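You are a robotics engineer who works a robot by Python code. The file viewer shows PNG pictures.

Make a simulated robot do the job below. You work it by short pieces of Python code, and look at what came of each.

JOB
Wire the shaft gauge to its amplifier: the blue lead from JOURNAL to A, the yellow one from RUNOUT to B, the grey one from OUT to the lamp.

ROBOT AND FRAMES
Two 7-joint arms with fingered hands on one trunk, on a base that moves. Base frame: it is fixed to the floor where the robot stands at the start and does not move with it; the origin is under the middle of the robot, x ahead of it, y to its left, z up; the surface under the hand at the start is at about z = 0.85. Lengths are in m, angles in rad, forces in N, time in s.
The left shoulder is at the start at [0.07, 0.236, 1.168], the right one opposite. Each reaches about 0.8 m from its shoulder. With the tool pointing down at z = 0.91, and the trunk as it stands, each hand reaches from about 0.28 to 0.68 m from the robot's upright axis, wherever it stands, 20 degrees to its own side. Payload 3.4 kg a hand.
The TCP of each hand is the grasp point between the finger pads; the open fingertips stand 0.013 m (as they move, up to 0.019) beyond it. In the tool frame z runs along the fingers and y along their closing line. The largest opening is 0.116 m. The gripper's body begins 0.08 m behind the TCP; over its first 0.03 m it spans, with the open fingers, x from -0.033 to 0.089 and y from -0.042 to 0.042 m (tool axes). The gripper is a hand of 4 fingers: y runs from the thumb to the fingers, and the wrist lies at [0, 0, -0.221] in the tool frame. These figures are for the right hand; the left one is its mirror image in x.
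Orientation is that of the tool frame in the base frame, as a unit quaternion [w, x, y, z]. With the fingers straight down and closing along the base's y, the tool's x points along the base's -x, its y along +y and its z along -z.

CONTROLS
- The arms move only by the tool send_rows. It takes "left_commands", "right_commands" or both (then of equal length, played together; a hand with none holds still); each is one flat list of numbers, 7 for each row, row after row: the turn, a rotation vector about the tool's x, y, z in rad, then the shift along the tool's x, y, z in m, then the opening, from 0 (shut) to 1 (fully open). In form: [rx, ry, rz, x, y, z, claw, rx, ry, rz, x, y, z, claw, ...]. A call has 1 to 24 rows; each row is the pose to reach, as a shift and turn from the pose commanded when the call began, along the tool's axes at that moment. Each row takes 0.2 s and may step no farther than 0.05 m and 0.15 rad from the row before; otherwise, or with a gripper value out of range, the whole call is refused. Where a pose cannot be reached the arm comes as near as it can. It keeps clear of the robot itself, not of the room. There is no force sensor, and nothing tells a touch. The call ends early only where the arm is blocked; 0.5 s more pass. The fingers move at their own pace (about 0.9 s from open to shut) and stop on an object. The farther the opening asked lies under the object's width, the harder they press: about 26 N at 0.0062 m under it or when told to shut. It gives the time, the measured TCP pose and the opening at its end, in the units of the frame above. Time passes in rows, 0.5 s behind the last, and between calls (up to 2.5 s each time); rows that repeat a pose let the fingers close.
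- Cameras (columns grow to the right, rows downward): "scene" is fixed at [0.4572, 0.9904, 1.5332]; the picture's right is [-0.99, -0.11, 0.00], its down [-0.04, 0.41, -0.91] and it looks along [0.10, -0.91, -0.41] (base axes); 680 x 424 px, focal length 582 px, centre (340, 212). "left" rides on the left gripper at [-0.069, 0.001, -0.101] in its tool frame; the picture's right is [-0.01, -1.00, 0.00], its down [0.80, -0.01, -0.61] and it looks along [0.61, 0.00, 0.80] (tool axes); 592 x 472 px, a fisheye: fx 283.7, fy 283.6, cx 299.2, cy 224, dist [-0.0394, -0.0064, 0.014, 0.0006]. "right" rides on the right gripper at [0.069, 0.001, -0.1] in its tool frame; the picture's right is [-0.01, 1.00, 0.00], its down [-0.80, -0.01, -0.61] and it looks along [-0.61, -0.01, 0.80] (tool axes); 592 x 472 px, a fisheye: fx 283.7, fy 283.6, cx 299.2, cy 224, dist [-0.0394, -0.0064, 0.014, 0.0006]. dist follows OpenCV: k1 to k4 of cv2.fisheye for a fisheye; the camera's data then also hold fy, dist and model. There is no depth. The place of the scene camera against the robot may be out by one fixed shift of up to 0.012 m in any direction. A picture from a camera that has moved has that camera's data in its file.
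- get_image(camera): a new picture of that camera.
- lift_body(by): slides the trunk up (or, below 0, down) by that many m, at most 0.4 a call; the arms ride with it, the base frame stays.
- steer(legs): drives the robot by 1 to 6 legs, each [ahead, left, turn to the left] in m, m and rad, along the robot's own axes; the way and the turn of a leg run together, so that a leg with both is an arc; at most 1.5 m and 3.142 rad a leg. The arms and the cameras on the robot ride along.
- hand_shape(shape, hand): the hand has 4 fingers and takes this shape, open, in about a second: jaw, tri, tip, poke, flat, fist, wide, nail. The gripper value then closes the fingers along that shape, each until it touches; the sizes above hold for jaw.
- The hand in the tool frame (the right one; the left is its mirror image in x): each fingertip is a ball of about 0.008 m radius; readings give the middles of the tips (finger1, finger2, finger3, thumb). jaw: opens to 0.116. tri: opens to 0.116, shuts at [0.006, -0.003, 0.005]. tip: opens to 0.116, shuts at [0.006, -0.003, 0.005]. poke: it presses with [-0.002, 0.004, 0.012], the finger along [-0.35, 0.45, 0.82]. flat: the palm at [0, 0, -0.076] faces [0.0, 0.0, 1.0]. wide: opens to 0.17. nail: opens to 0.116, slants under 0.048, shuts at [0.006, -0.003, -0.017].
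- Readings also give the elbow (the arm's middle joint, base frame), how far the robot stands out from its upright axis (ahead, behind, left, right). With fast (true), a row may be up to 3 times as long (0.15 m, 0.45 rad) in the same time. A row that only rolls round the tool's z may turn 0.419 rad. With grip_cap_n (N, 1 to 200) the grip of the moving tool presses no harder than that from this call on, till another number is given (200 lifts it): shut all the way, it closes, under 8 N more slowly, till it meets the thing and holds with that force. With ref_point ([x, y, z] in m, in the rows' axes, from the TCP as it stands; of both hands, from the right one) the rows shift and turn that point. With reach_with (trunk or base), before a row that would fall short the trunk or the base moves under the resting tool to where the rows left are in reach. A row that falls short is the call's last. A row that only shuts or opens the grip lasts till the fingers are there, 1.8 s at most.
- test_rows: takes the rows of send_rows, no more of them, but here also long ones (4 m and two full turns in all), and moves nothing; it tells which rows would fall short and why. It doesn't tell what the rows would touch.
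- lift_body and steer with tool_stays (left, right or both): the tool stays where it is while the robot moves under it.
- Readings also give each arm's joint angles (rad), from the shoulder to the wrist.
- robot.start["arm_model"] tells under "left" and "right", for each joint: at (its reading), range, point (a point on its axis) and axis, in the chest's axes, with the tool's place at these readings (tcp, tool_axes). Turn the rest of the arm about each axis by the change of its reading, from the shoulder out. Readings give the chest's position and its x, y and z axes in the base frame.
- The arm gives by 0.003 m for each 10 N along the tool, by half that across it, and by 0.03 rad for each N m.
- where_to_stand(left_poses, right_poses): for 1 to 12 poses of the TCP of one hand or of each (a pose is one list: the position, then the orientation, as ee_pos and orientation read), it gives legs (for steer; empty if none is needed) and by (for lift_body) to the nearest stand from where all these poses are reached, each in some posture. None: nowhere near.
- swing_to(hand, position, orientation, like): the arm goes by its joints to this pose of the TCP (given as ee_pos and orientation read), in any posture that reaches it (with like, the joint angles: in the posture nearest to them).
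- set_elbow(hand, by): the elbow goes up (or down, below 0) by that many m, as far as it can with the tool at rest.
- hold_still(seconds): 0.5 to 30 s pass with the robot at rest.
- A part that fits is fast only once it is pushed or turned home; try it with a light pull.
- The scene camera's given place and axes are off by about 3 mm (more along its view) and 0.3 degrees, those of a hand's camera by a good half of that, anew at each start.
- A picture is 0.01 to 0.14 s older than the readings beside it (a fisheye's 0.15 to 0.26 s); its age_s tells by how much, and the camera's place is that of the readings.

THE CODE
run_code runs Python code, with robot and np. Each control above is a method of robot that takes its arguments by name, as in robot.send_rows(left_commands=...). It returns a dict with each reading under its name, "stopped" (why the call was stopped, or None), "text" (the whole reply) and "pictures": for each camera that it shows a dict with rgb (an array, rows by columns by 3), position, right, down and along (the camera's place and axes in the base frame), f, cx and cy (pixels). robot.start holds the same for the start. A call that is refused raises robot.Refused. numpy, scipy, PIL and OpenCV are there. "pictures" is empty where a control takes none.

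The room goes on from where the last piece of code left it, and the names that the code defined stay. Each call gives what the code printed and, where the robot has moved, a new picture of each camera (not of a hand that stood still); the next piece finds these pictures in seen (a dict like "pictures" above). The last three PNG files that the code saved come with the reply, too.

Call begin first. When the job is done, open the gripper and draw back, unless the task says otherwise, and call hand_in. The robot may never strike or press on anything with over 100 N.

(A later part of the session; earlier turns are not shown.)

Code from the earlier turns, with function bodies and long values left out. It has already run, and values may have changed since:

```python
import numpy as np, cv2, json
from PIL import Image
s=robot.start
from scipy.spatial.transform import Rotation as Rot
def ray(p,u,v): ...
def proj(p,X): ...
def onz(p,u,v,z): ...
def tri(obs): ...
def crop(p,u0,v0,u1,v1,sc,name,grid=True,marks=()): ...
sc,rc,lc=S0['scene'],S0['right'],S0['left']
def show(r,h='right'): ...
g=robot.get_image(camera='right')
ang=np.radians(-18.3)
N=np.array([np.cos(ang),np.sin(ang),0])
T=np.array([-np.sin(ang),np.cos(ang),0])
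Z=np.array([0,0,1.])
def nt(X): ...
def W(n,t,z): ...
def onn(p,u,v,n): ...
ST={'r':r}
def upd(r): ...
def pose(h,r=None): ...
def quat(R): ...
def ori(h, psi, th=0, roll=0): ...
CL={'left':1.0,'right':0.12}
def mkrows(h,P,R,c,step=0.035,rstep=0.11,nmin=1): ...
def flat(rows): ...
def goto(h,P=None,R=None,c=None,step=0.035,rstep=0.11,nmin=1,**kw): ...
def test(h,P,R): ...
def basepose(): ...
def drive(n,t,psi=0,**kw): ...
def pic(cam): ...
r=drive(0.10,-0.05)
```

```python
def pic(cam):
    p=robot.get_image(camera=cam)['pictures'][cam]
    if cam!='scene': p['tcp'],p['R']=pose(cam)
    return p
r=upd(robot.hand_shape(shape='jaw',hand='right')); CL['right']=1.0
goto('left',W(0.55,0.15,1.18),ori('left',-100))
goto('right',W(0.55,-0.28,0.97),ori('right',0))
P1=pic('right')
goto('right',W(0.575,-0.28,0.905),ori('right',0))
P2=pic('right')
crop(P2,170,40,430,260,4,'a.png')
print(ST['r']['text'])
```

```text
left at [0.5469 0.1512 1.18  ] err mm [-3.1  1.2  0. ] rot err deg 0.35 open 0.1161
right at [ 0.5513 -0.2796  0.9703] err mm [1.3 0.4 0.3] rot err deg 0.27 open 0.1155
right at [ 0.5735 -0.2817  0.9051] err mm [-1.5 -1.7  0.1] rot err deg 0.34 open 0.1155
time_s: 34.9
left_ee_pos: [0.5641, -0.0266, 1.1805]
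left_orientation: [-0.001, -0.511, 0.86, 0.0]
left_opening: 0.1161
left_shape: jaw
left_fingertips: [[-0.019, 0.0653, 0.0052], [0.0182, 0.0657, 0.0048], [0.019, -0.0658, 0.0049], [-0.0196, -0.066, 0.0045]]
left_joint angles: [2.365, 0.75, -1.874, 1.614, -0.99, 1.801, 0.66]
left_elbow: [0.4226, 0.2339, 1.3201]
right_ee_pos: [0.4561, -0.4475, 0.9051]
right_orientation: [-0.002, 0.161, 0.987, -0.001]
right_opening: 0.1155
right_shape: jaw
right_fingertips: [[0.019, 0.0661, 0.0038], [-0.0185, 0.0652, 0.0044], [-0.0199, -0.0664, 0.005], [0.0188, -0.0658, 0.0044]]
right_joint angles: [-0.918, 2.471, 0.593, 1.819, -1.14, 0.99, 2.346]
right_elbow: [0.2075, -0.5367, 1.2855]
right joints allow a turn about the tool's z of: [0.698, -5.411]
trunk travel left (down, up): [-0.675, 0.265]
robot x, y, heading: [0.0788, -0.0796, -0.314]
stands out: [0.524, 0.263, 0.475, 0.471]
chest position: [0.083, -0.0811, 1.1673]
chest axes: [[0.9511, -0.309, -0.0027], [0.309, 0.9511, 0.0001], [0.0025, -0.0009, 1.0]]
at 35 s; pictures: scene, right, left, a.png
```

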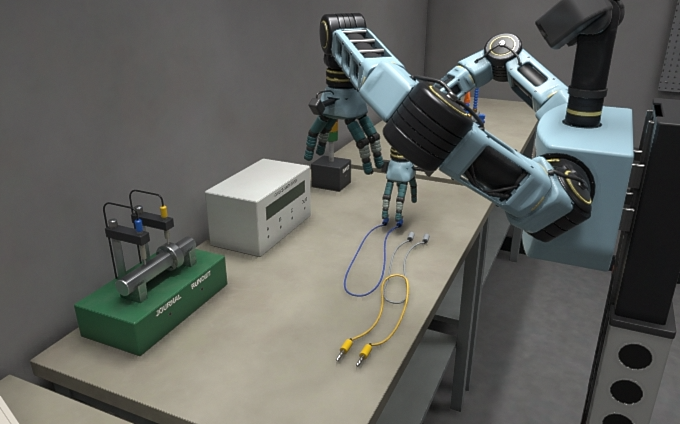

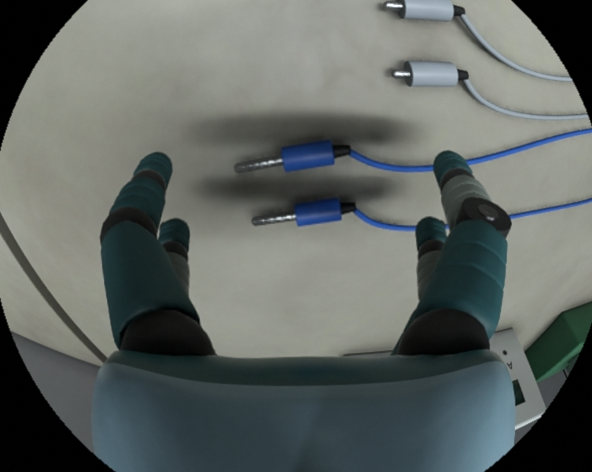

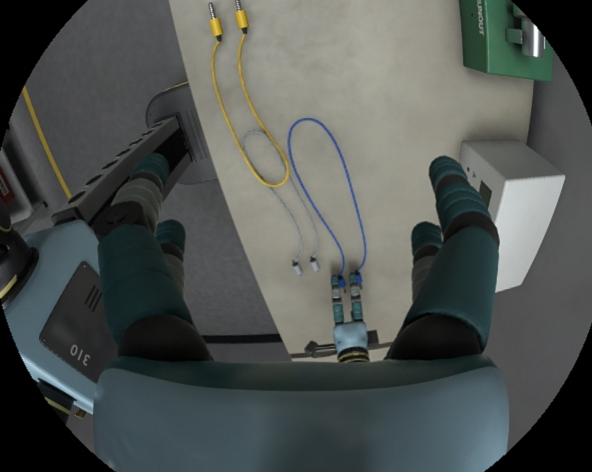

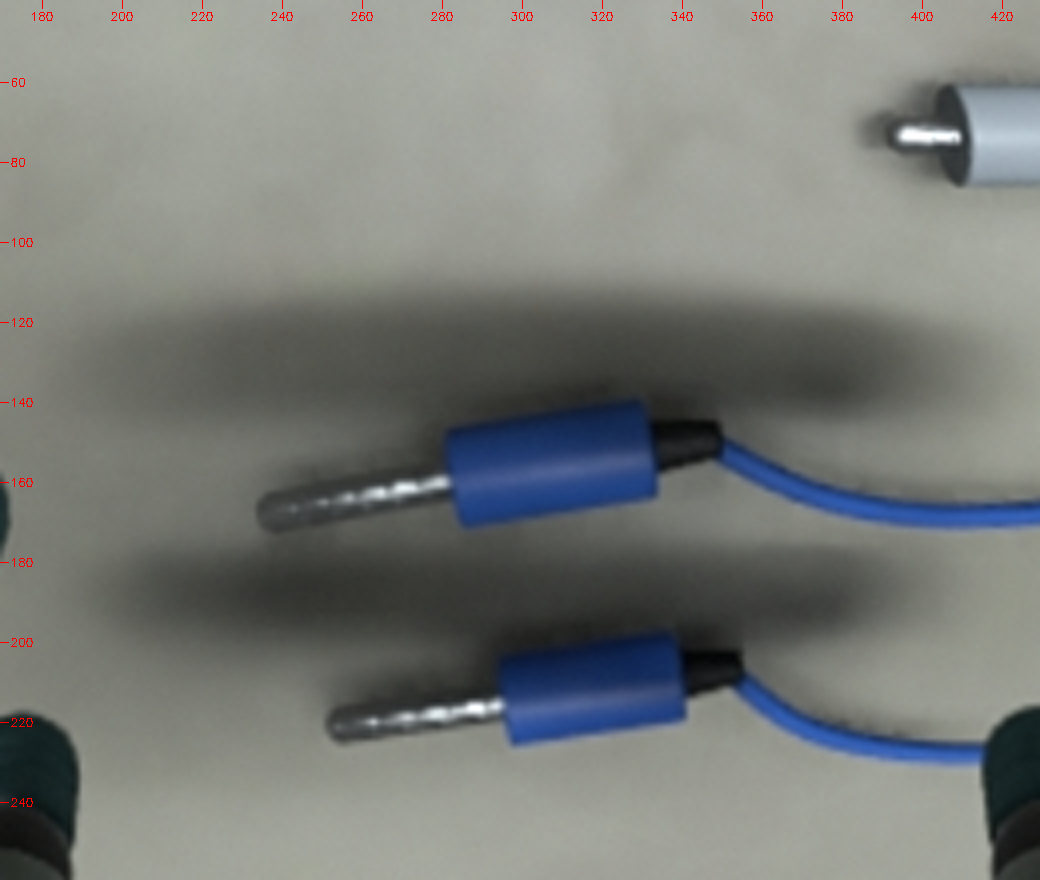

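```python
crop(P1,240,80,440,200,5,'a.png')
crop(P2,370,0,490,100,8,'b.png')
for n,uv in dict(tip=(233.5,168),bf=(282.5,159),br=(332,151.5),rel=(350,149),tip1=(250.5,221),bf1=(295.5,215),br1=(339.5,208.5),rel1=(355,206)).items():
    print(n,nt(onz(P2,*uv,0.86)))
print(np.linalg.norm(onz(P2,305,143.3,0.86)-onz(P2,309,167.7,0.86)))
```

```text
tip [ 0.5754 -0.3222  0.86  ]
bf [ 0.5707 -0.2932  0.86  ]
br [ 0.5662 -0.2654  0.86  ]
rel [ 0.5644 -0.2553  0.86  ]
tip1 [ 0.6141 -0.3161  0.86  ]
bf1 [ 0.6096 -0.2866  0.86  ]
br1 [ 0.6048 -0.2588  0.86  ]
rel1 [ 0.6029 -0.249   0.86  ]
0.01529402364097832
at 35 s; pictures: a.png, b.png
```

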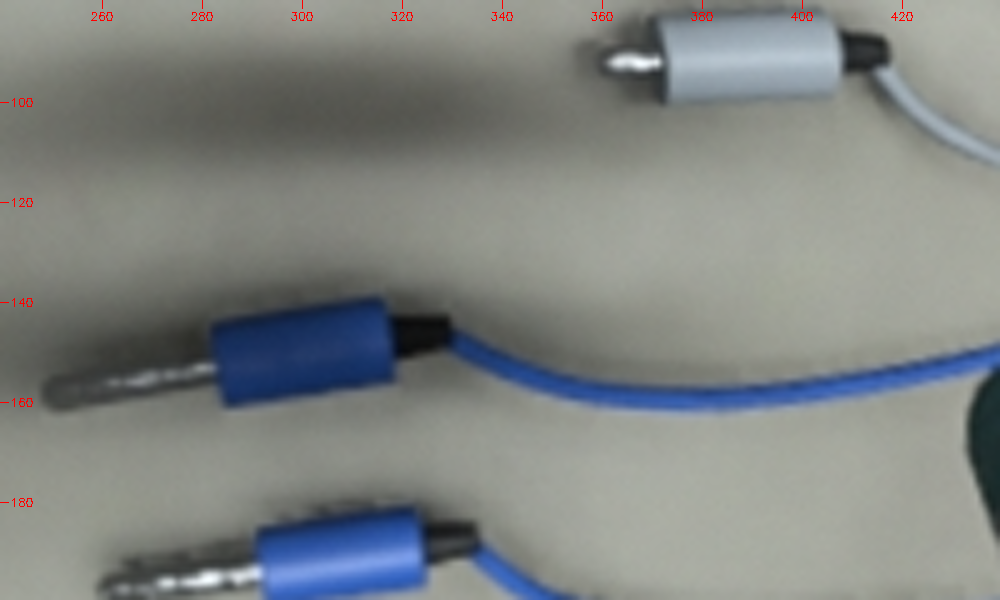

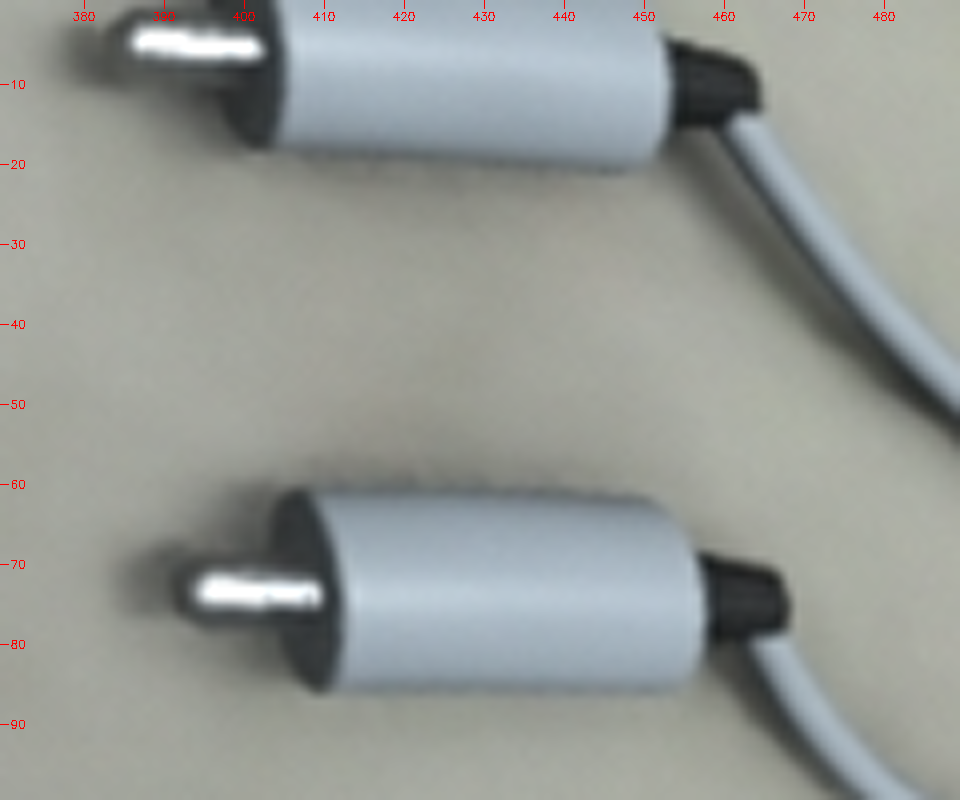

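```python
for n,a,b in [('bf',(282.5,159),(283,152.5)),('br',(332,151.5),(317.5,147.7)),('rel',(350,149),(330,146)),('tip',(233.5,168),(248,158.3))]:
    X,e=tri([(P2,*a),(P1,*b)]);print(n,nt(X),e)
goto('right',W(0.62,-0.22,0.97),ori('right',0,25))
goto('right',W(0.75,-0.17,0.93),ori('right',0,25))
Q1=pic('right')
goto('right',W(0.75,-0.04,0.93),ori('right',0,25))
Q2=pic('right')
crop(Q1,170,100,430,300,4,'a.png')
crop(Q2,170,100,430,300,4,'b.png')
```

```text
bf [ 0.59   -0.2964  0.8166] [[0.0, -0.0], [0.0, -0.0]]
br [ 0.5635 -0.2666  0.8685] [[-0.4, 1.4], [0.3, -1.0]]
rel [ 0.5606 -0.2575  0.8716] [[-0.2, 1.6], [0.2, -1.1]]
tip [ 0.5793 -0.3242  0.8523] [[0.1, 0.2], [-0.1, -0.2]]
right at [ 0.6201 -0.219   0.9694] err mm [ 0.1  1.  -0.6] rot err deg 0.41 open 0.1155
right at [ 0.6842 -0.1971  0.9507] err mm [-65.8 -27.1  20.7] rot err deg 0.29 open 0.1155
right at [ 0.6849 -0.1957  0.9507] err mm [ -65.1 -155.7   20.7] rot err deg 0.39 open 0.1155
at 38 s; pictures: scene, right, a.png, b.png
```

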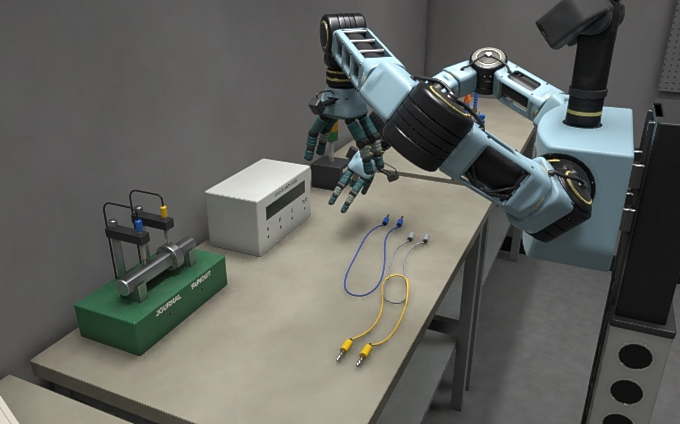

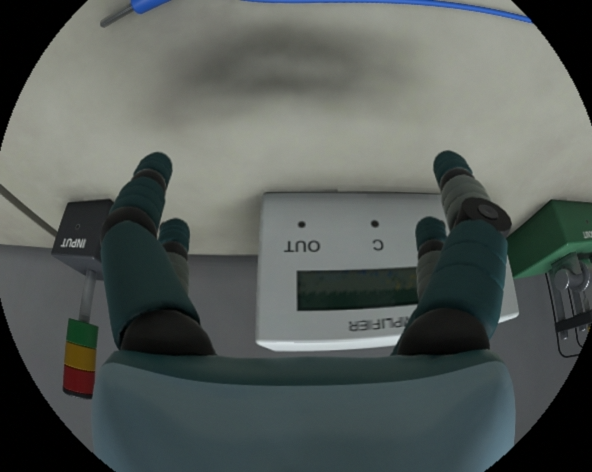

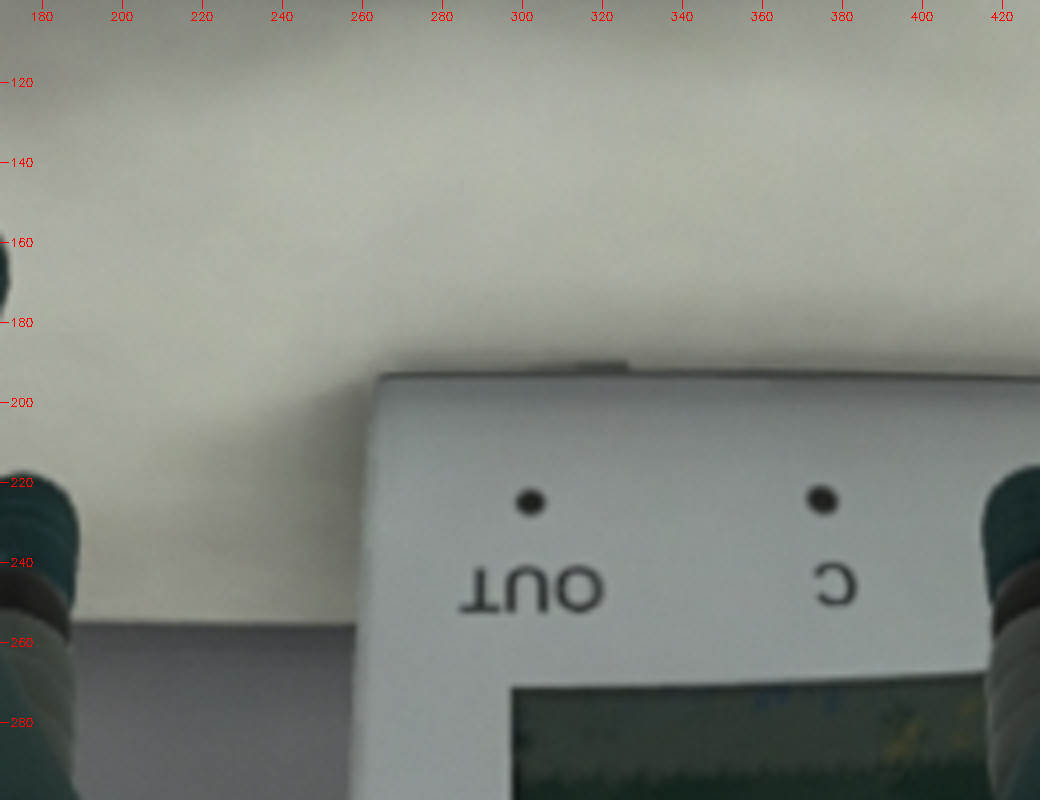

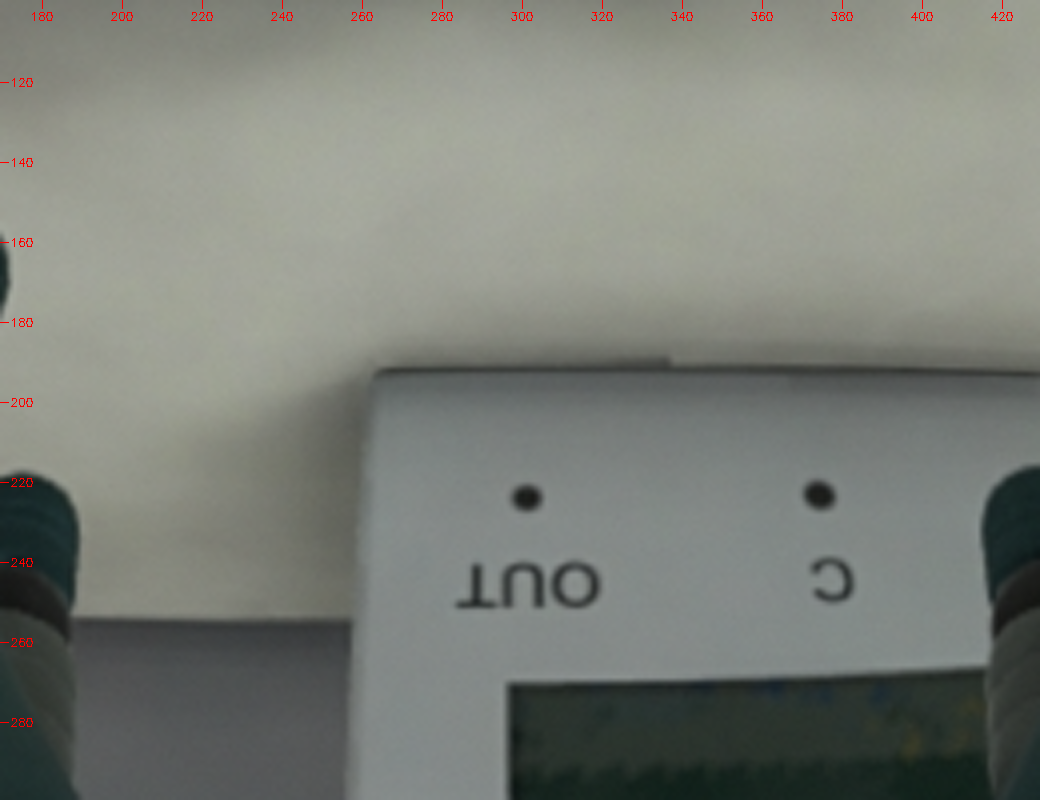

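```python
print(ST['r']['text'])
print(ST['r'].keys())
test('right',W(0.75,-0.17,0.93),ori('right',0,25))
```

```text
time_s: 38.1
left_ee_pos: [0.5645, -0.0263, 1.1803]
left_orientation: [-0.002, -0.511, 0.86, 0.0]
left_opening: 0.1161
left_shape: jaw
left_fingertips: [[-0.019, 0.0653, 0.0052], [0.0182, 0.0657, 0.0048], [0.019, -0.0658, 0.0049], [-0.0196, -0.066, 0.0045]]
left_joint angles: [2.365, 0.749, -1.874, 1.613, -0.99, 1.801, 0.658]
left_elbow: [0.4239, 0.2308, 1.3174]
right_ee_pos: [0.5888, -0.4009, 0.9507]
right_orientation: [0.214, 0.155, 0.964, -0.031]
right_opening: 0.1155
right_shape: jaw
right_fingertips: [[0.019, 0.0661, 0.0038], [-0.0185, 0.0652, 0.0044], [-0.0199, -0.0664, 0.005], [0.0188, -0.0658, 0.0044]]
right_joint angles: [-1.14, 2.564, 0.974, 1.696, -1.663, 0.972, 2.726]
right_elbow: [0.2469, -0.5201, 1.2557]
right hand out of reach, approached as far as the arm can: row 1 (row 1: joint 1, 2 at its end (1 is at the shoulder); short by 0.034 m and 0.0 rad)
right joints allow a turn about the tool's z of: [0.175, -5.585]
trunk travel left (down, up): [-0.675, 0.265]
robot x, y, heading: [0.0788, -0.0796, -0.314]
stands out: [0.613, 0.263, 0.475, 0.441]
chest position: [0.084, -0.0806, 1.1673]
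chest axes: [[0.9511, -0.3089, -0.0029], [0.3089, 0.9511, -0.0002], [0.0028, -0.0007, 1.0]]
dict_keys(['stopped', 'text', 'time_s', 'left_ee_pos', 'left_orientation', 'left_opening', 'left_shape', 'left_fingertips', 'left_joint angles', 'left_elbow', 'right_ee_pos', 'right_orientation', 'right_opening', 'right_shape', 'right_fingertips', 'right_joint angles', 'right_elbow', 'right hand out of reach, approached as far as the arm can', "right joints allow a turn about the tool's z of", 'trunk travel left (down, up)', 'robot x, y, heading', 'stands out', 'chest position', 'chest axes', 'pictures'])
right hand would fall short: row 1 (row 1: joint 1, 2 at its end (1 is at the shoulder); short by 0.072 m and 0.0 rad; another posture of the arm reaches the last pose; with reach_with the robot looks for a place from which the rows are in reach)
right fingertips at the last pose, as now bent (base frame): [[0.663, -0.329, 0.917], [0.696, -0.34, 0.933], [0.654, -0.465, 0.933], [0.622, -0.454, 0.917]]
at 38 s; pictures: scene
```

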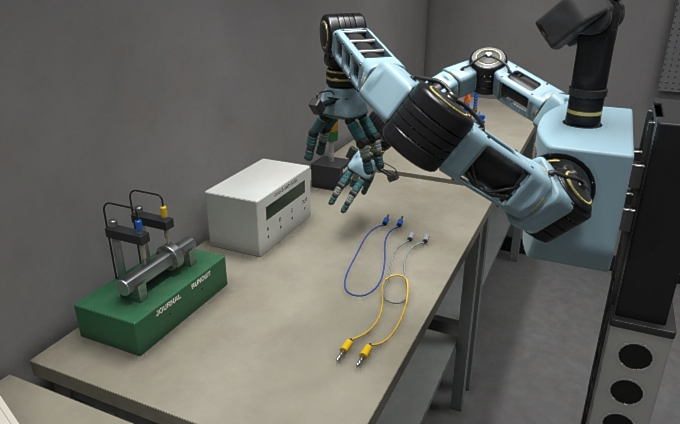

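```python
from scipy.optimize import least_squares
AM=s['arm_model']
def fk(h,q,full=False):
    m=AM[h]; R=np.eye(3);p=np.zeros(3);pts=[]
    for i in range(7):
        a=np.array(m['axis'][i]);a=a/np.linalg.norm(a);c=np.array(m['point'][i])
        pts.append(R@c+p)
        Ri=Rot.from_rotvec(a*(q[i]-m['at'][i])).as_matrix()
        p=R@(c-Ri@c)+p; R=R@Ri
    U,_,Vt=np.linalg.svd(np.array(m['tool_axes']).T)
    out=(R@np.array(m['tcp'])+p,R@(U@Vt))
    return out+(pts,) if full else out
def chest(r=None):
    r=r or ST['r']; return np.array(r['chest position']),np.array(r['chest axes'])
def chest_at(n,t,psi=0,z=1.167):
    return W(n+0.004,t,z),Rot.from_rotvec([0,0,ang+np.radians(psi)]).as_matrix()
cp,cR=chest()
for h in('left','right'):
    p,R=fk(h,ST['r'][h+'_joint angles']); P_,R_=pose(h)
    print(h,cp+cR@p-P_,cp+cR.T@p-P_,np.degrees(Rot.from_matrix(cR@R@R_.T).magnitude()))
def ik(h,P,R,q0,ch=None,w=0.02):
    cp,cR=ch or chest(); m=AM[h]; rg=np.array(m['range']); mid=rg.mean(1);hw=(rg[:,1]-rg[:,0])/2
    Pc=cR.T@(P-cp);Rc=cR.T@R
    def f(q):
        p,Rq=fk(h,q)
        return np.r_[(p-Pc)*10,Rot.from_matrix(Rq@Rc.T).as_rotvec()*2,w*((q-mid)/hw)**3]
    sol=least_squares(f,np.clip(q0,rg[:,0]+1e-3,rg[:,1]-1e-3),bounds=(rg[:,0],rg[:,1]),max_nfev=80)
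    q=sol.x;p,Rq,pts=fk(h,q,True)
    return q,np.linalg.norm(p-Pc),np.min(np.minimum(q-rg[:,0],rg[:,1]-q)),nt(cp+cR@pts[3])
def iks(h,P,R,ch=None,n=14):
    rg=np.array(AM[h]['range']);rs=np.random.RandomState(0);out=[]
    for i in range(n):
        q,e,mg,el=ik(h,P,R,rs.uniform(rg[:,0],rg[:,1]),ch)
        if e<0.002 and not any(np.abs(q-o[0]).max()<0.15 for o in out): out.append((q,e,mg,el))
    for o in sorted(out,key=lambda o:-o[2]): print('  ',np.round(o[0],2),'margin',round(o[2],2),'elbow',np.round(o[3],2))
    return out
ch=chest_at(0.13,0.0)
for h in ('right','left'):
  sg=1 if h=='left' else -1
  print(h,'insert');iks(h,W(0.765,sg*0.2,0.897),ori(h,0,0),chest_at(0.15,0))
  print(h,'insert tilt');iks(h,W(0.78,sg*0.2,0.897),ori(h,0,20),chest_at(0.15,0))
  print(h,'pick right-pointing');iks(h,W(0.57,sg*0.1,0.865),ori(h,-81,0),chest_at(0.15,0))
```

```text
left [-0.1254  0.2722  0.0035] [-0.0012  0.0013  0.0011] 35.870613561735084
right [0.0909 0.359  0.0047] [-0.0012  0.0021  0.0014] 35.93138019678265
right insert
   [ 1.53  0.4  -1.69  0.88 -1.51  1.45  2.05] margin 0.56 elbow [ 0.48 -0.31  1.15]
   [ 1.47  0.4  -1.55  0.88  1.51 -1.5  -1.09] margin 0.51 elbow [ 0.48 -0.31  1.14]
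   [ 1.1   0.21 -0.61  0.88  0.66 -1.81 -1.26] margin 0.19 elbow [ 0.47 -0.28  1.07]
   [ 1.12 -0.37  0.68  0.88  2.36  1.78  1.35] margin 0.03 elbow [ 0.47 -0.15  1.08]
   [ 1.8  -0.4   2.37  0.88 -2.22 -1.22 -1.84] margin 0.0 elbow [ 0.48 -0.15  1.21]
right insert tilt
   [ 1.34  0.63 -1.42  1.34  1.16 -1.28 -0.84] margin 0.73 elbow [ 0.45 -0.37  1.12]
   [ 1.42  0.64 -1.54  1.34 -1.91  1.23  2.33] margin 0.67 elbow [ 0.46 -0.37  1.13]
   [ 0.89  0.39 -0.65  1.34  0.61 -1.6  -1.1 ] margin 0.41 elbow [ 0.44 -0.32  1.02]
   [ 0.76 -0.3   0.26  1.34  2.76  1.68  1.4 ] margin 0.1 elbow [ 0.42 -0.16  1.  ]
right pick right-pointing
   [ 1.53  0.64 -1.78  1.9  -1.68  1.36 -2.02] margin 0.61 elbow [ 0.46 -0.38  1.15]
   [ 1.46  0.65 -1.7   1.9   1.42 -1.41  1.11] margin 0.59 elbow [ 0.45 -0.38  1.14]
left insert
   [ 1.53  0.39 -1.69  0.87 -1.51  1.45  2.05] margin 0.56 elbow [0.48 0.31 1.15]
   [ 1.47  0.39 -1.55  0.87  1.51 -1.5  -1.09] margin 0.51 elbow [0.48 0.32 1.14]
   [ 1.11  0.21 -0.63  0.87  0.67 -1.81 -1.25] margin 0.2 elbow [0.47 0.28 1.07]
   [ 1.12 -0.37  0.67  0.87  2.37  1.78  1.35] margin 0.03 elbow [0.47 0.16 1.07]
   [ 1.81 -0.4   2.38  0.87 -2.24 -1.21 -1.82] margin 0.0 elbow [0.48 0.15 1.21]
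left insert tilt
   [ 1.35  0.63 -1.43  1.34  1.16 -1.28 -0.83] margin 0.73 elbow [0.45 0.37 1.12]
   [ 1.42  0.63 -1.54  1.34 -1.91  1.23  2.33] margin 0.67 elbow [0.46 0.38 1.13]
   [ 1.23  0.6  -1.25  1.34  1.05 -1.36 -0.87] margin 0.65 elbow [0.45 0.37 1.1 ]
   [ 0.88  0.37 -0.62  1.34  0.59 -1.61 -1.11] margin 0.39 elbow [0.44 0.32 1.02]
   [ 0.76 -0.3   0.25  1.34  2.76  1.68  1.41] margin 0.1 elbow [0.42 0.16 1.  ]
left pick right-pointing
   [ 1.52  0.63 -1.77  1.9  -1.68  1.37  1.44] margin 0.62 elbow [0.46 0.38 1.15]
   [ 1.47  0.64 -1.71  1.9   1.43 -1.41 -1.71] margin 0.6 elbow [0.46 0.38 1.14]
at 38 s; pictures: none, as the robot has not moved
```

```python
def chest(r=None):
    r=r or ST['r']; return np.array(r['chest position']),np.array(r['chest axes']).T
def goto(h,P=None,R=None,c=None,step=0.035,rstep=0.11,nmin=1,quiet=False,**kw):
    p0,R0=pose(h)
    P=p0 if P is None else np.array(P,float); R=R0 if R is None else R
    if c is not None: CL[h]=c
    for it in range(6):
        rows=mkrows(h,P,R,CL[h],step,rstep,nmin)
        r=upd(robot.send_rows(**{h+'_commands':flat(rows[:24])},**kw))
        short=[k for k in r if 'out of reach' in k]
        if r['stopped'] or short or len(rows)<=24: break
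    p1,R1=pose(h)
    if not quiet: print(h,'at',nt(p1),'err mm',np.round(1000*nt(p1-P),1),'rot err deg',np.round(np.degrees(Rot.from_matrix(R1@R.T).magnitude()),2),'open',r[h+'_opening'],'q',np.round(r[h+'_joint angles'],2))
    if short or r['stopped']:
        print([ (k,r[k]) for k in short]); raise RuntimeError('move fell short')
    return r
goto('right',W(0.50,-0.36,1.15),ori('right',0,10))
Pt,Rt=W(0.50,-0.36,1.15),ori('right',0,10)
q,e,mg,el=ik('right',Pt,Rt,[1.46,0.65,-1.7,1.9,1.42,-1.41,-0.5]);print(q,e,mg,el)
q0=np.array(ST['r']['right_joint angles']);cp,cR=chest()
for a in np.linspace(0,1,9):
    p,R,pts=fk('right',q0+(q-q0)*a,True);print(nt(cp+cR@p),nt(cp+cR@pts[3]),nt(cp+cR@pts[5]))
```

```text
right at [ 0.4959 -0.3606  1.1493] err mm [-4.1 -0.6 -0.7] rot err deg 0.14 open 0.1155 q [-0.44  1.88  0.99  2.03 -1.18  1.76  2.31]
[ 2.185   1.2847 -1.5828  2.006   1.8658 -1.8861 -0.798 ] 1.1986066907415775e-05 0.12098808862163057 [ 0.2588 -0.5402  1.2287]
[ 0.4932 -0.3604  1.1496] [ 0.2324 -0.5389  1.2587] [ 0.4539 -0.36    1.3675]
[ 0.5068 -0.2745  1.1974] [ 0.2042 -0.5478  1.2472] [ 0.4412 -0.3991  1.3683]
[ 0.5283 -0.2393  1.308 ] [ 0.1876 -0.5546  1.227 ] [ 0.4315 -0.431   1.3618]
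[ 0.5608 -0.2844  1.4155] [ 0.1847 -0.5587  1.2045] [ 0.4289 -0.4502  1.3512]
[ 0.6085 -0.3694  1.4493] [ 0.1944 -0.5599  1.1864] [ 0.4342 -0.4537  1.3419]
[ 0.6579 -0.421   1.3938] [ 0.2128 -0.5581  1.1782] [ 0.4445 -0.4419  1.3386]
[ 0.6696 -0.4088  1.2895] [ 0.2339 -0.5539  1.183 ] [ 0.455  -0.4182  1.3431]
[ 0.6124 -0.3703  1.1932] [ 0.2513 -0.5476  1.2007] [ 0.4613 -0.3885  1.354 ]
[ 0.5  -0.36  1.15] [ 0.2588 -0.5402  1.2287] [ 0.4616 -0.3601  1.368 ]
at 41 s; pictures: scene, right
```

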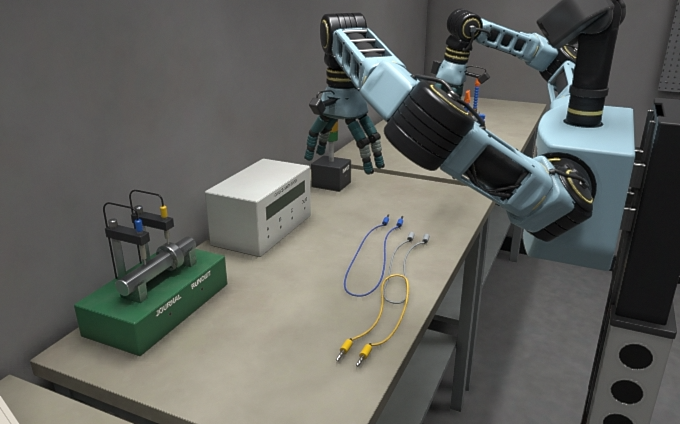

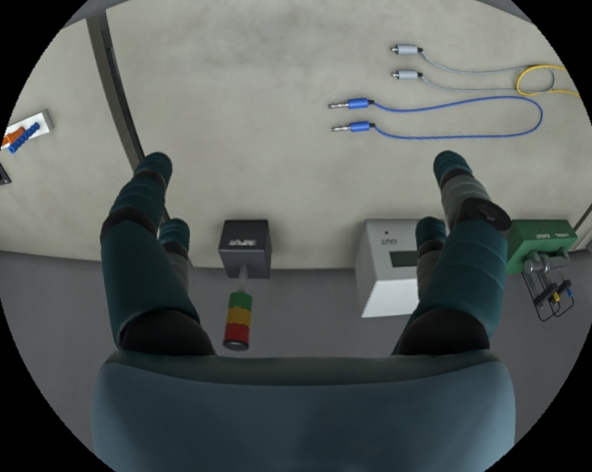

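```python
def swing(h,P,R,like):
    r=upd(robot.swing_to(hand=h,position=[float(x) for x in P],orientation=quat(R),like=[float(x) for x in like]))
    print(h,'swung to',nt(pose(h)[0]),np.round(r[h+'_joint angles'],2));return r
try:
    swing('right',Pt,Rt,q)
except robot.Refused as e:
    print('refused',e)
```

```text
right swung to [ 0.4998 -0.3608  1.1493] [ 2.07  1.29 -1.45  2.02  1.85 -1.92 -0.78]
at 46 s; pictures: scene, right
```

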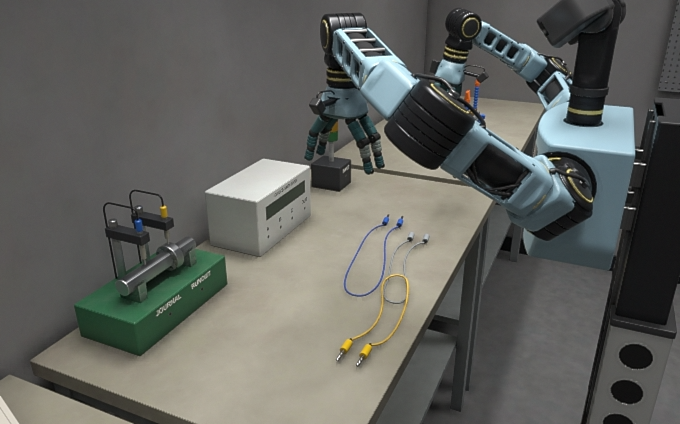

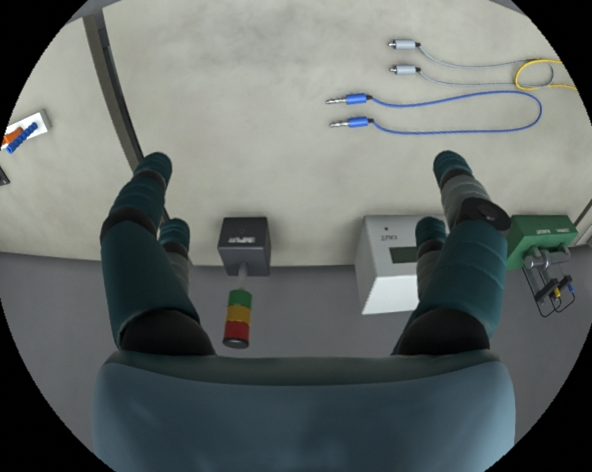

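```python
goto('left',W(0.52,0.25,1.15),ori('left',-90))
VW=[]
goto('right',W(0.62,-0.28,1.0),ori('right',0,20))
for (n,t,z,psi,th) in [(0.73,-0.20,0.93,0,25),(0.75,-0.16,0.895,0,25),(0.74,-0.05,0.90,0,25),(0.72,-0.07,0.92,25,20),(0.70,-0.13,0.98,0,35),(0.68,-0.16,0.92,-25,10),(0.68,-0.17,0.92,0,0)]:
    goto('right',W(n,t,z),ori('right',psi,th))
    VW.append(pic('right'))
Image.fromarray(np.vstack([np.hstack([VW[i]['rgb'] for i in (0,1,2)]),np.hstack([VW[i]['rgb'] for i in (3,4,5)])])).save('a.png')
crop(VW[2],170,130,430,300,4,'b.png')
```

```text
left at [0.5233 0.2468 1.1483] err mm [ 3.3 -3.2 -1.7] rot err deg 0.36 open 0.1161 q [ 2.4   1.07 -1.94  1.78 -1.12  1.84  0.7 ]
right at [ 0.6205 -0.2817  0.9996] err mm [ 0.5 -1.7 -0.4] rot err deg 0.1 open 0.1153 q [ 1.8   1.03 -1.71  1.95  1.42 -1.38 -0.62]
right at [ 0.7298 -0.1981  0.9305] err mm [-0.2  1.9  0.5] rot err deg 0.31 open 0.1153 q [ 1.65  0.57 -1.77  1.45  1.29 -1.16 -0.59]
right at [ 0.7496 -0.1601  0.894 ] err mm [-0.4 -0.1 -1. ] rot err deg 0.38 open 0.1153 q [ 1.56  0.4  -1.77  1.25  1.27 -1.1  -0.61]
right at [ 0.7401 -0.0483  0.9033] err mm [0.1 1.7 3.3] rot err deg 0.49 open 0.1153 q [ 1.54  0.07 -1.74  1.02  1.25 -1.18 -0.51]
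right at [ 0.7207 -0.0705  0.9186] err mm [ 0.7 -0.5 -1.4] rot err deg 0.6 open 0.1153 q [ 1.57  0.26 -1.7   1.2   1.42 -1.15 -1.02]
right at [ 0.6996 -0.1299  0.9813] err mm [-0.4  0.1  1.3] rot err deg 0.18 open 0.1153 q [ 1.7   0.52 -1.73  1.69  1.08 -1.24 -0.28]
right at [ 0.6804 -0.1603  0.9205] err mm [ 0.4 -0.3  0.5] rot err deg 0.4 open 0.1153 q [ 1.61  0.4  -1.7   1.32  1.46 -1.44 -0.2 ]
right at [ 0.6787 -0.17    0.9198] err mm [-1.3  0.  -0.2] rot err deg 0.16 open 0.1153 q [ 1.57  0.38 -1.64  1.14  1.6  -1.5  -0.81]
at 60 s; pictures: scene, right, left, a.png, b.png
```

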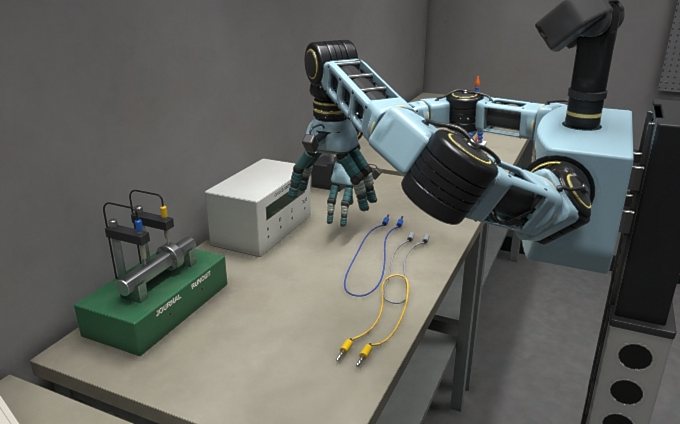

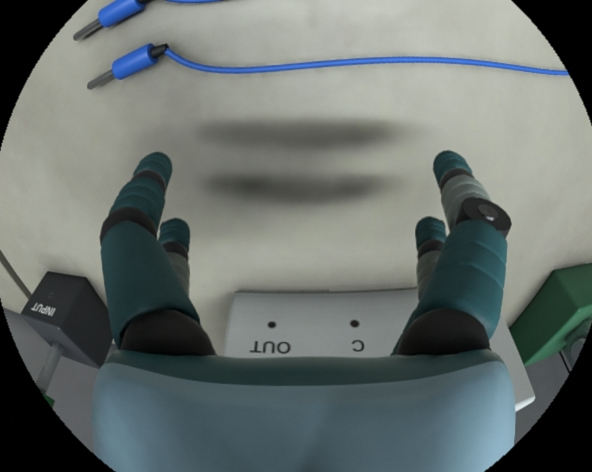

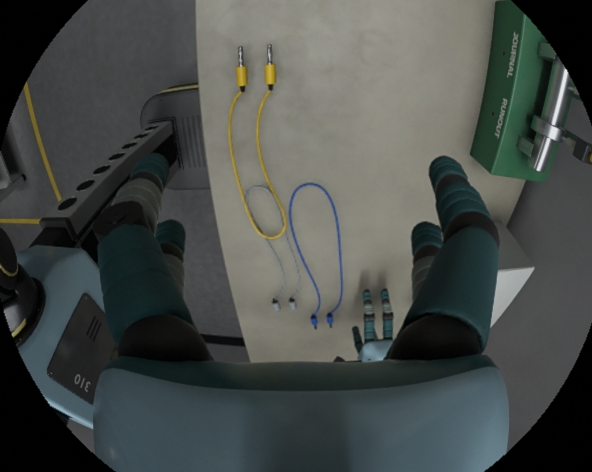

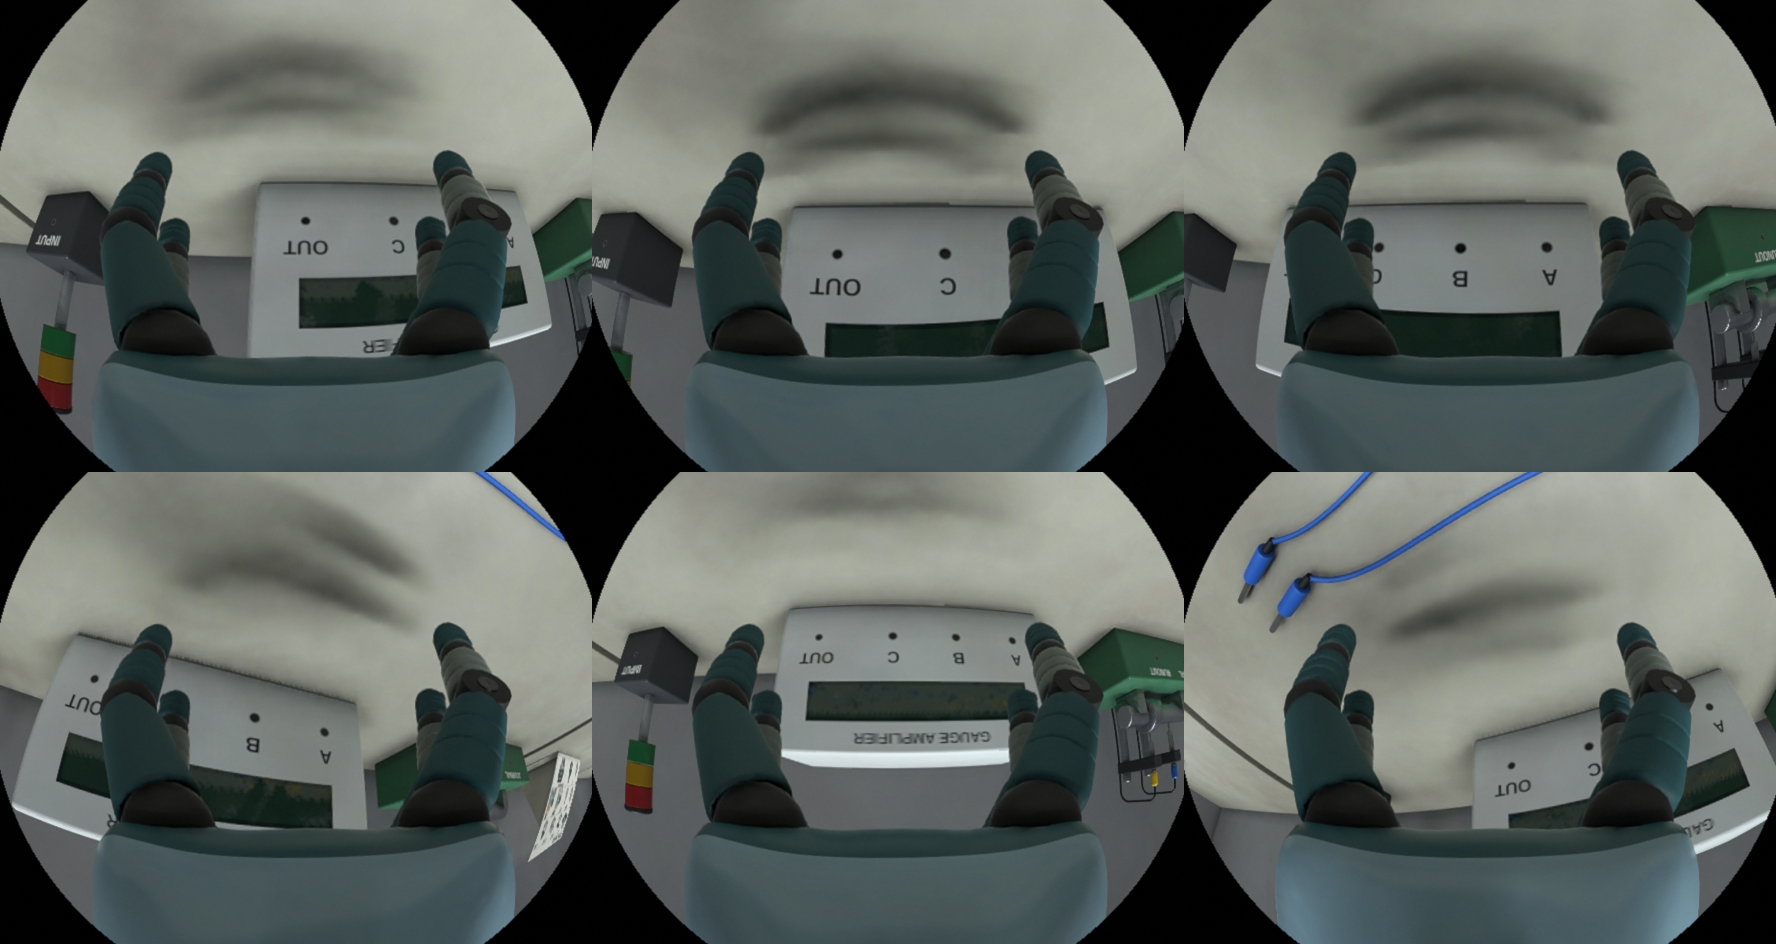

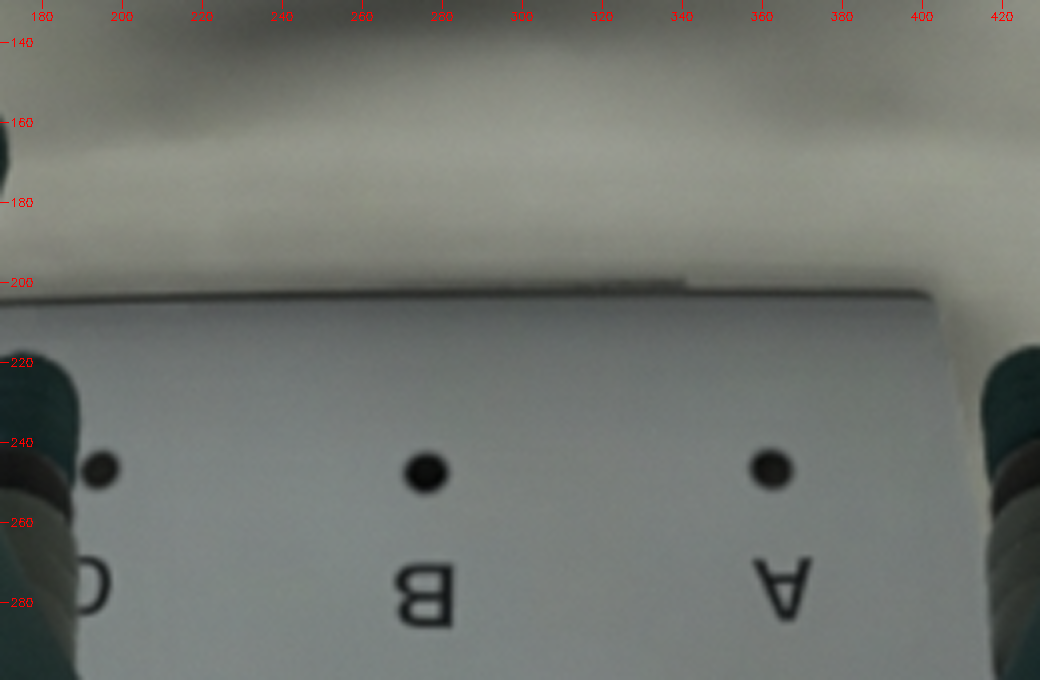

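```python
def blob(p,uv,rad=9,minc=18):
    g=p['rgb'].astype(float).mean(2); u,v=uv
    for it in range(3):
        u0,v0=int(round(u)),int(round(v))
        if u0<rad+1 or v0<rad+1 or u0>g.shape[1]-rad-2 or v0>g.shape[0]-rad-2: return None
        w=g[v0-rad:v0+rad+1,u0-rad:u0+rad+1]
        bord=np.r_[w[0],w[-1],w[:,0],w[:,-1]]; bg=np.median(bord); mn=w.min()
        if bg-mn<minc: return None
        m=np.clip((bg-w)/(bg-mn),0,1); m=np.clip((m-0.25)/0.5,0,1)
        yy,xx=np.mgrid[-rad:rad+1,-rad:rad+1]
        u=u0+(m*xx).sum()/m.sum(); v=v0+(m*yy).sum()/m.sum()
    if (bg-bord.min())>0.45*(bg-mn): return None
    return np.array([u,v]),2*np.sqrt(m.sum()/np.pi)
SK={'A':W(0.8165,-0.008,0.892),'B':W(0.8165,-0.068,0.892),'C':W(0.8165,-0.128,0.892),'OUT':W(0.8165,-0.198,0.892)}
OBS=[]
for i,p in enumerate(VW+[Q1]):
    for k,X in SK.items():
        uv=proj(p,X); b=blob(p,uv)
        if b: OBS.append((p,k,b[0])); print(i,k,np.round(b[0],1),np.round(b[0]-uv,1),'dia mm',round(b[1]/283.7*np.linalg.norm(X-p['position'])*1000,1))
def corr(p,x):
    q=dict(p); M=np.column_stack([p['right'],p['down'],p['along']])
    U,_,Vt=np.linalg.svd(M);M=U@Vt
    M2=M@Rot.from_rotvec(x[:3]).as_matrix()
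    q['position']=p['position']+M@x[3:6]; q['right'],q['down'],q['along']=M2.T
    return q
def ba(OBS,SK,prior=True):
    ks=list(SK)
    def f(x):
        res=[]
        for p,k,uv in OBS:
            res+=list((proj(corr(p,x[:6]),x[6+3*ks.index(k):9+3*ks.index(k)])-uv)/0.7)
        return np.r_[res,x[:3]/0.003,x[3:6]/0.002]
    sol=least_squares(f,np.r_[np.zeros(6),np.concatenate([SK[k] for k in ks])])
    cov=np.linalg.inv(sol.jac.T@sol.jac);sd=np.sqrt(np.diag(cov))
    print('mount',sol.x[:6],sd[:6],'rms px',np.sqrt(np.mean((sol.fun[:-6]*0.7)**2)))
    out={k:sol.x[6+3*i:9+3*i] for i,k in enumerate(ks)}
    for i,k in enumerate(ks): print(k,nt(out[k]),sd[6+3*i:9+3*i])
    return sol.x[:6],out,sol.fun[:-6].reshape(-1,2)*0.7
mx,SK2,res=ba(OBS,SK);print(np.round(res,1).tolist())
```

```text
0 C [393.3 220.5] [ 2.5 -2.5] dia mm 6.8
0 OUT [305.2 220.4] [ 2.3 -2.8] dia mm 6.0
1 C [352.6 253.3] [ 2.9 -3. ] dia mm 7.1
1 OUT [245.  253.8] [ 2.4 -3.2] dia mm 6.2
2 A [362.4 246.9] [ 1.7 -3.6] dia mm 6.9
2 B [276.1 247.8] [ 1.5 -3.9] dia mm 7.0
3 A [324.  259.7] [ 2.4 -1.2] dia mm 6.5
3 B [254.3 245.4] [ 2.7 -1.3] dia mm 6.9
3 OUT [ 94.1 206.5] [ 2.3 -1.3] dia mm 6.0
4 A [419.8 168.2] [-3.5  1.8] dia mm 6.4
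4 B [363.5 165. ] [-3.4  1.1] dia mm 6.7
4 C [300.4 163.5] [-3.5  0.4] dia mm 6.8
4 OUT [226.5 164.8] [-3.7 -0.4] dia mm 5.9
5 A [525.  234.4] [-3.5 -2.7] dia mm 6.6
5 C [404.5 274.1] [-2.7 -5.2] dia mm 6.9
5 OUT [327.  293.2] [-2.7 -6. ] dia mm 5.8
6 C [354.2 323.2] [ 1.6 -1.4] dia mm 6.7
6 OUT [271.4 324.3] [ 1.4 -1.6] dia mm 6.0
7 A [464.1 216.8] [-8.8 -8.6] dia mm 10.5
7 C [375.2 224.6] [ 2.4 -2.4] dia mm 6.8
7 OUT [302.2 225.1] [ 1.9 -2.7] dia mm 6.1
mount [ 0.006   0.008   0.0121  0.0003 -0.0022 -0.0034] [0.0024 0.0024 0.0019 0.0011 0.0012 0.0007] rms px 1.696384794352038
A [0.8277 0.0002 0.881 ] [0.0022 0.0011 0.0017]
B [ 0.8183 -0.0655  0.8855] [0.0019 0.0012 0.0017]
C [ 0.8058 -0.1261  0.8925] [0.0015 0.0011 0.0016]
OUT [ 0.8069 -0.1946  0.8904] [0.0013 0.0013 0.0015]
[[-0.4, -0.1], [-0.5, -0.4], [-0.5, 1.4], [-1.1, 0.7], [1.4, -1.0], [0.5, 1.0], [-3.1, -0.2], [-1.2, 0.3], [-0.2, 0.6], [0.2, -2.7], [0.8, -2.1], [2.3, -1.0], [2.6, -0.7], [-1.5, -1.2], [0.0, 1.3], [0.2, 1.9], [0.3, -2.9], [0.8, -2.8], [3.3, 5.9], [-1.4, 0.8], [-0.9, 0.5]]
at 60 s; pictures: none, as the robot has not moved
```

```python
goto('right',W(0.70,-0.16,0.93),ori('right',0,15))
def chk(tag):
    p=pic('right');o=[]
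    for k in('C','OUT'):
        uv=proj(p,SK[k]);b=blob(p,uv); o.append((np.round(b[0],1).tolist(),np.round(b[0]-uv,1).tolist()) if b else None)
    print(tag,np.round(nt(p['position']),4),o)
chk('a');chk('b')
r=upd(robot.hold_still(seconds=2));chk('after hold')
for d in [(0,0.02,0),(0,-0.02,0),(0,-0.02,0),(0,0.02,0),(0,0.002,0),(0,-0.002,0),(0,-0.002,0),(0,-0.002,0),(0,-0.002,0),(0,0,0.02),(0,0,-0.02),(0,0,0.002),(0,0,0.002),(0,0,0.002),(0.02,0,0),(-0.02,0,0)]:
    p0,R0=pose('right'); dd=R0.T@W(*d)
    r=upd(robot.send_rows(right_commands=flat([[0,0,0,*dd,1.0]])));print('   tcp',nt(pose('right')[0]),r['right_joint angles']);chk(str(d))
```

```text
right at [ 0.6999 -0.161   0.9287] err mm [-0.1 -1.  -1.3] rot err deg 0.22 open 0.1153 q [ 1.59  0.47 -1.66  1.37  1.4  -1.33 -0.63]
a [ 0.6088 -0.1612  1.01  ] [([342.5, 266.7], [3.0, 3.8]), ([259.8, 266.9], [2.9, 3.2])]
b [ 0.6088 -0.1612  1.01  ] [([342.5, 266.7], [3.0, 3.8]), ([259.8, 266.9], [2.9, 3.2])]
after hold [ 0.609  -0.1614  1.01  ] [([342.0, 261.6], [2.4, -1.3]), ([259.4, 262.2], [2.5, -1.5])]
   tcp [ 0.7011 -0.1392  0.9293] [1.616, 0.403, -1.689, 1.33, 1.421, -1.325, -0.607]
(0, 0.02, 0) [ 0.6085 -0.1408  1.0094] [([318.4, 262.8], [3.0, -1.7]), ([236.1, 262.6], [2.5, -1.9])]
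   tcp [ 0.6987 -0.162   0.9305] [1.614, 0.469, -1.684, 1.374, 1.417, -1.321, -0.632]
(0, -0.02, 0) [ 0.6077 -0.1632  1.0103] [([338.8, 261.3], [-2.7, -2.1]), ([256.3, 261.8], [-2.9, -2.5])]
   tcp [ 0.7002 -0.1822  0.9282] [1.609, 0.524, -1.681, 1.398, 1.414, -1.316, -0.661]
(0, -0.02, 0) [ 0.6076 -0.1827  1.0085] [([361.5, 261.1], [-1.8, -2.9]), ([279.0, 262.4], [-2.3, -3.3])]
   tcp [ 0.7009 -0.1602  0.9284] [1.604, 0.468, -1.674, 1.37, 1.407, -1.326, -0.632]
(0, 0.02, 0) [ 0.6077 -0.162   1.008 ] [([343.5, 263.1], [3.5, -3.6]), ([260.5, 263.6], [3.2, -3.8])]
   tcp [ 0.701  -0.1591  0.929 ] [1.604, 0.459, -1.672, 1.36, 1.408, -1.328, -0.635]
(0, 0.002, 0) [ 0.6092 -0.1607  1.0102] [([341.1, 262.0], [2.0, -0.7]), ([258.1, 262.5], [1.7, -0.9])]
   tcp [ 0.6994 -0.1598  0.9295] [1.604, 0.466, -1.672, 1.37, 1.407, -1.328, -0.632]
(0, -0.002, 0) [ 0.6084 -0.1626  1.0096] [([341.0, 261.4], [-0.1, -2.8]), ([258.0, 262.0], [-0.4, -3.0])]
   tcp [ 0.7003 -0.1625  0.9292] [1.604, 0.471, -1.672, 1.372, 1.407, -1.328, -0.635]
(0, -0.002, 0) [ 0.608  -0.1642  1.009 ] [([343.0, 261.9], [0.1, -2.5]), ([260.1, 262.5], [-0.2, -2.8])]
   tcp [ 0.7005 -0.1656  0.9296] [1.602, 0.48, -1.67, 1.375, 1.407, -1.328, -0.641]
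(0, -0.002, 0) [ 0.6075 -0.1678  1.0083] [([346.5, 261.0], [-0.6, -4.5]), ([263.8, 261.8], [-0.7, -4.7])]
   tcp [ 0.7001 -0.1669  0.9291] [1.604, 0.483, -1.67, 1.379, 1.407, -1.328, -0.641]
(0, -0.002, 0) [ 0.6082 -0.1678  1.0094] [([347.8, 262.0], [0.8, -1.7]), ([265.0, 262.7], [0.6, -1.9])]
   tcp [ 0.7008 -0.1671  0.9492] [1.625, 0.483, -1.658, 1.375, 1.424, -1.353, -0.649]
(0, 0, 0.02) [ 0.6081 -0.1694  1.029 ] [([347.6, 242.8], [0.9, -1.9]), ([268.3, 243.5], [0.6, -2.1])]
   tcp [ 0.7014 -0.1675  0.9304] [1.592, 0.483, -1.669, 1.374, 1.398, -1.321, -0.644]
(0, 0, -0.02) [ 0.6074 -0.1698  1.0101] [([349.9, 260.5], [0.9, -3.3]), ([267.0, 261.3], [0.2, -3.5])]
   tcp [ 0.7034 -0.1667  0.9305] [1.592, 0.48, -1.669, 1.37, 1.4, -1.323, -0.646]
(0, 0, 0.002) [ 0.6078 -0.1678  1.0092] [([349.7, 261.0], [2.5, -3.5]), ([266.6, 261.8], [2.0, -3.7])]
   tcp [ 0.7006 -0.1679  0.9329] [1.597, 0.483, -1.665, 1.375, 1.4, -1.328, -0.644]
(0, 0, 0.002) [ 0.6095 -0.1684  1.0123] [([349.1, 258.5], [1.8, -1.8]), ([266.7, 259.3], [1.8, -2.1])]
   tcp [ 0.7009 -0.1676  0.9357] [1.6, 0.483, -1.662, 1.374, 1.403, -1.332, -0.644]
(0, 0, 0.002) [ 0.6087 -0.168   1.0154] [([348.7, 255.9], [2.2, -1.2]), ([266.8, 256.7], [1.9, -1.4])]
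   tcp [ 0.7208 -0.1653  0.9353] [1.588, 0.424, -1.649, 1.246, 1.414, -1.328, -0.717]
(0.02, 0, 0) [ 0.6282 -0.1675  1.0141] [([351.8, 243.4], [2.7, -3.9]), ([264.0, 244.0], [2.6, -4.1])]
   tcp [ 0.7011 -0.1662  0.9352] [1.592, 0.485, -1.651, 1.379, 1.393, -1.337, -0.642]
(-0.02, 0, 0) [ 0.6081 -0.1682  1.0164] [([348.3, 253.0], [1.7, -3.1]), ([266.2, 253.7], [0.9, -3.4])]
at 73 s; pictures: scene, right
```

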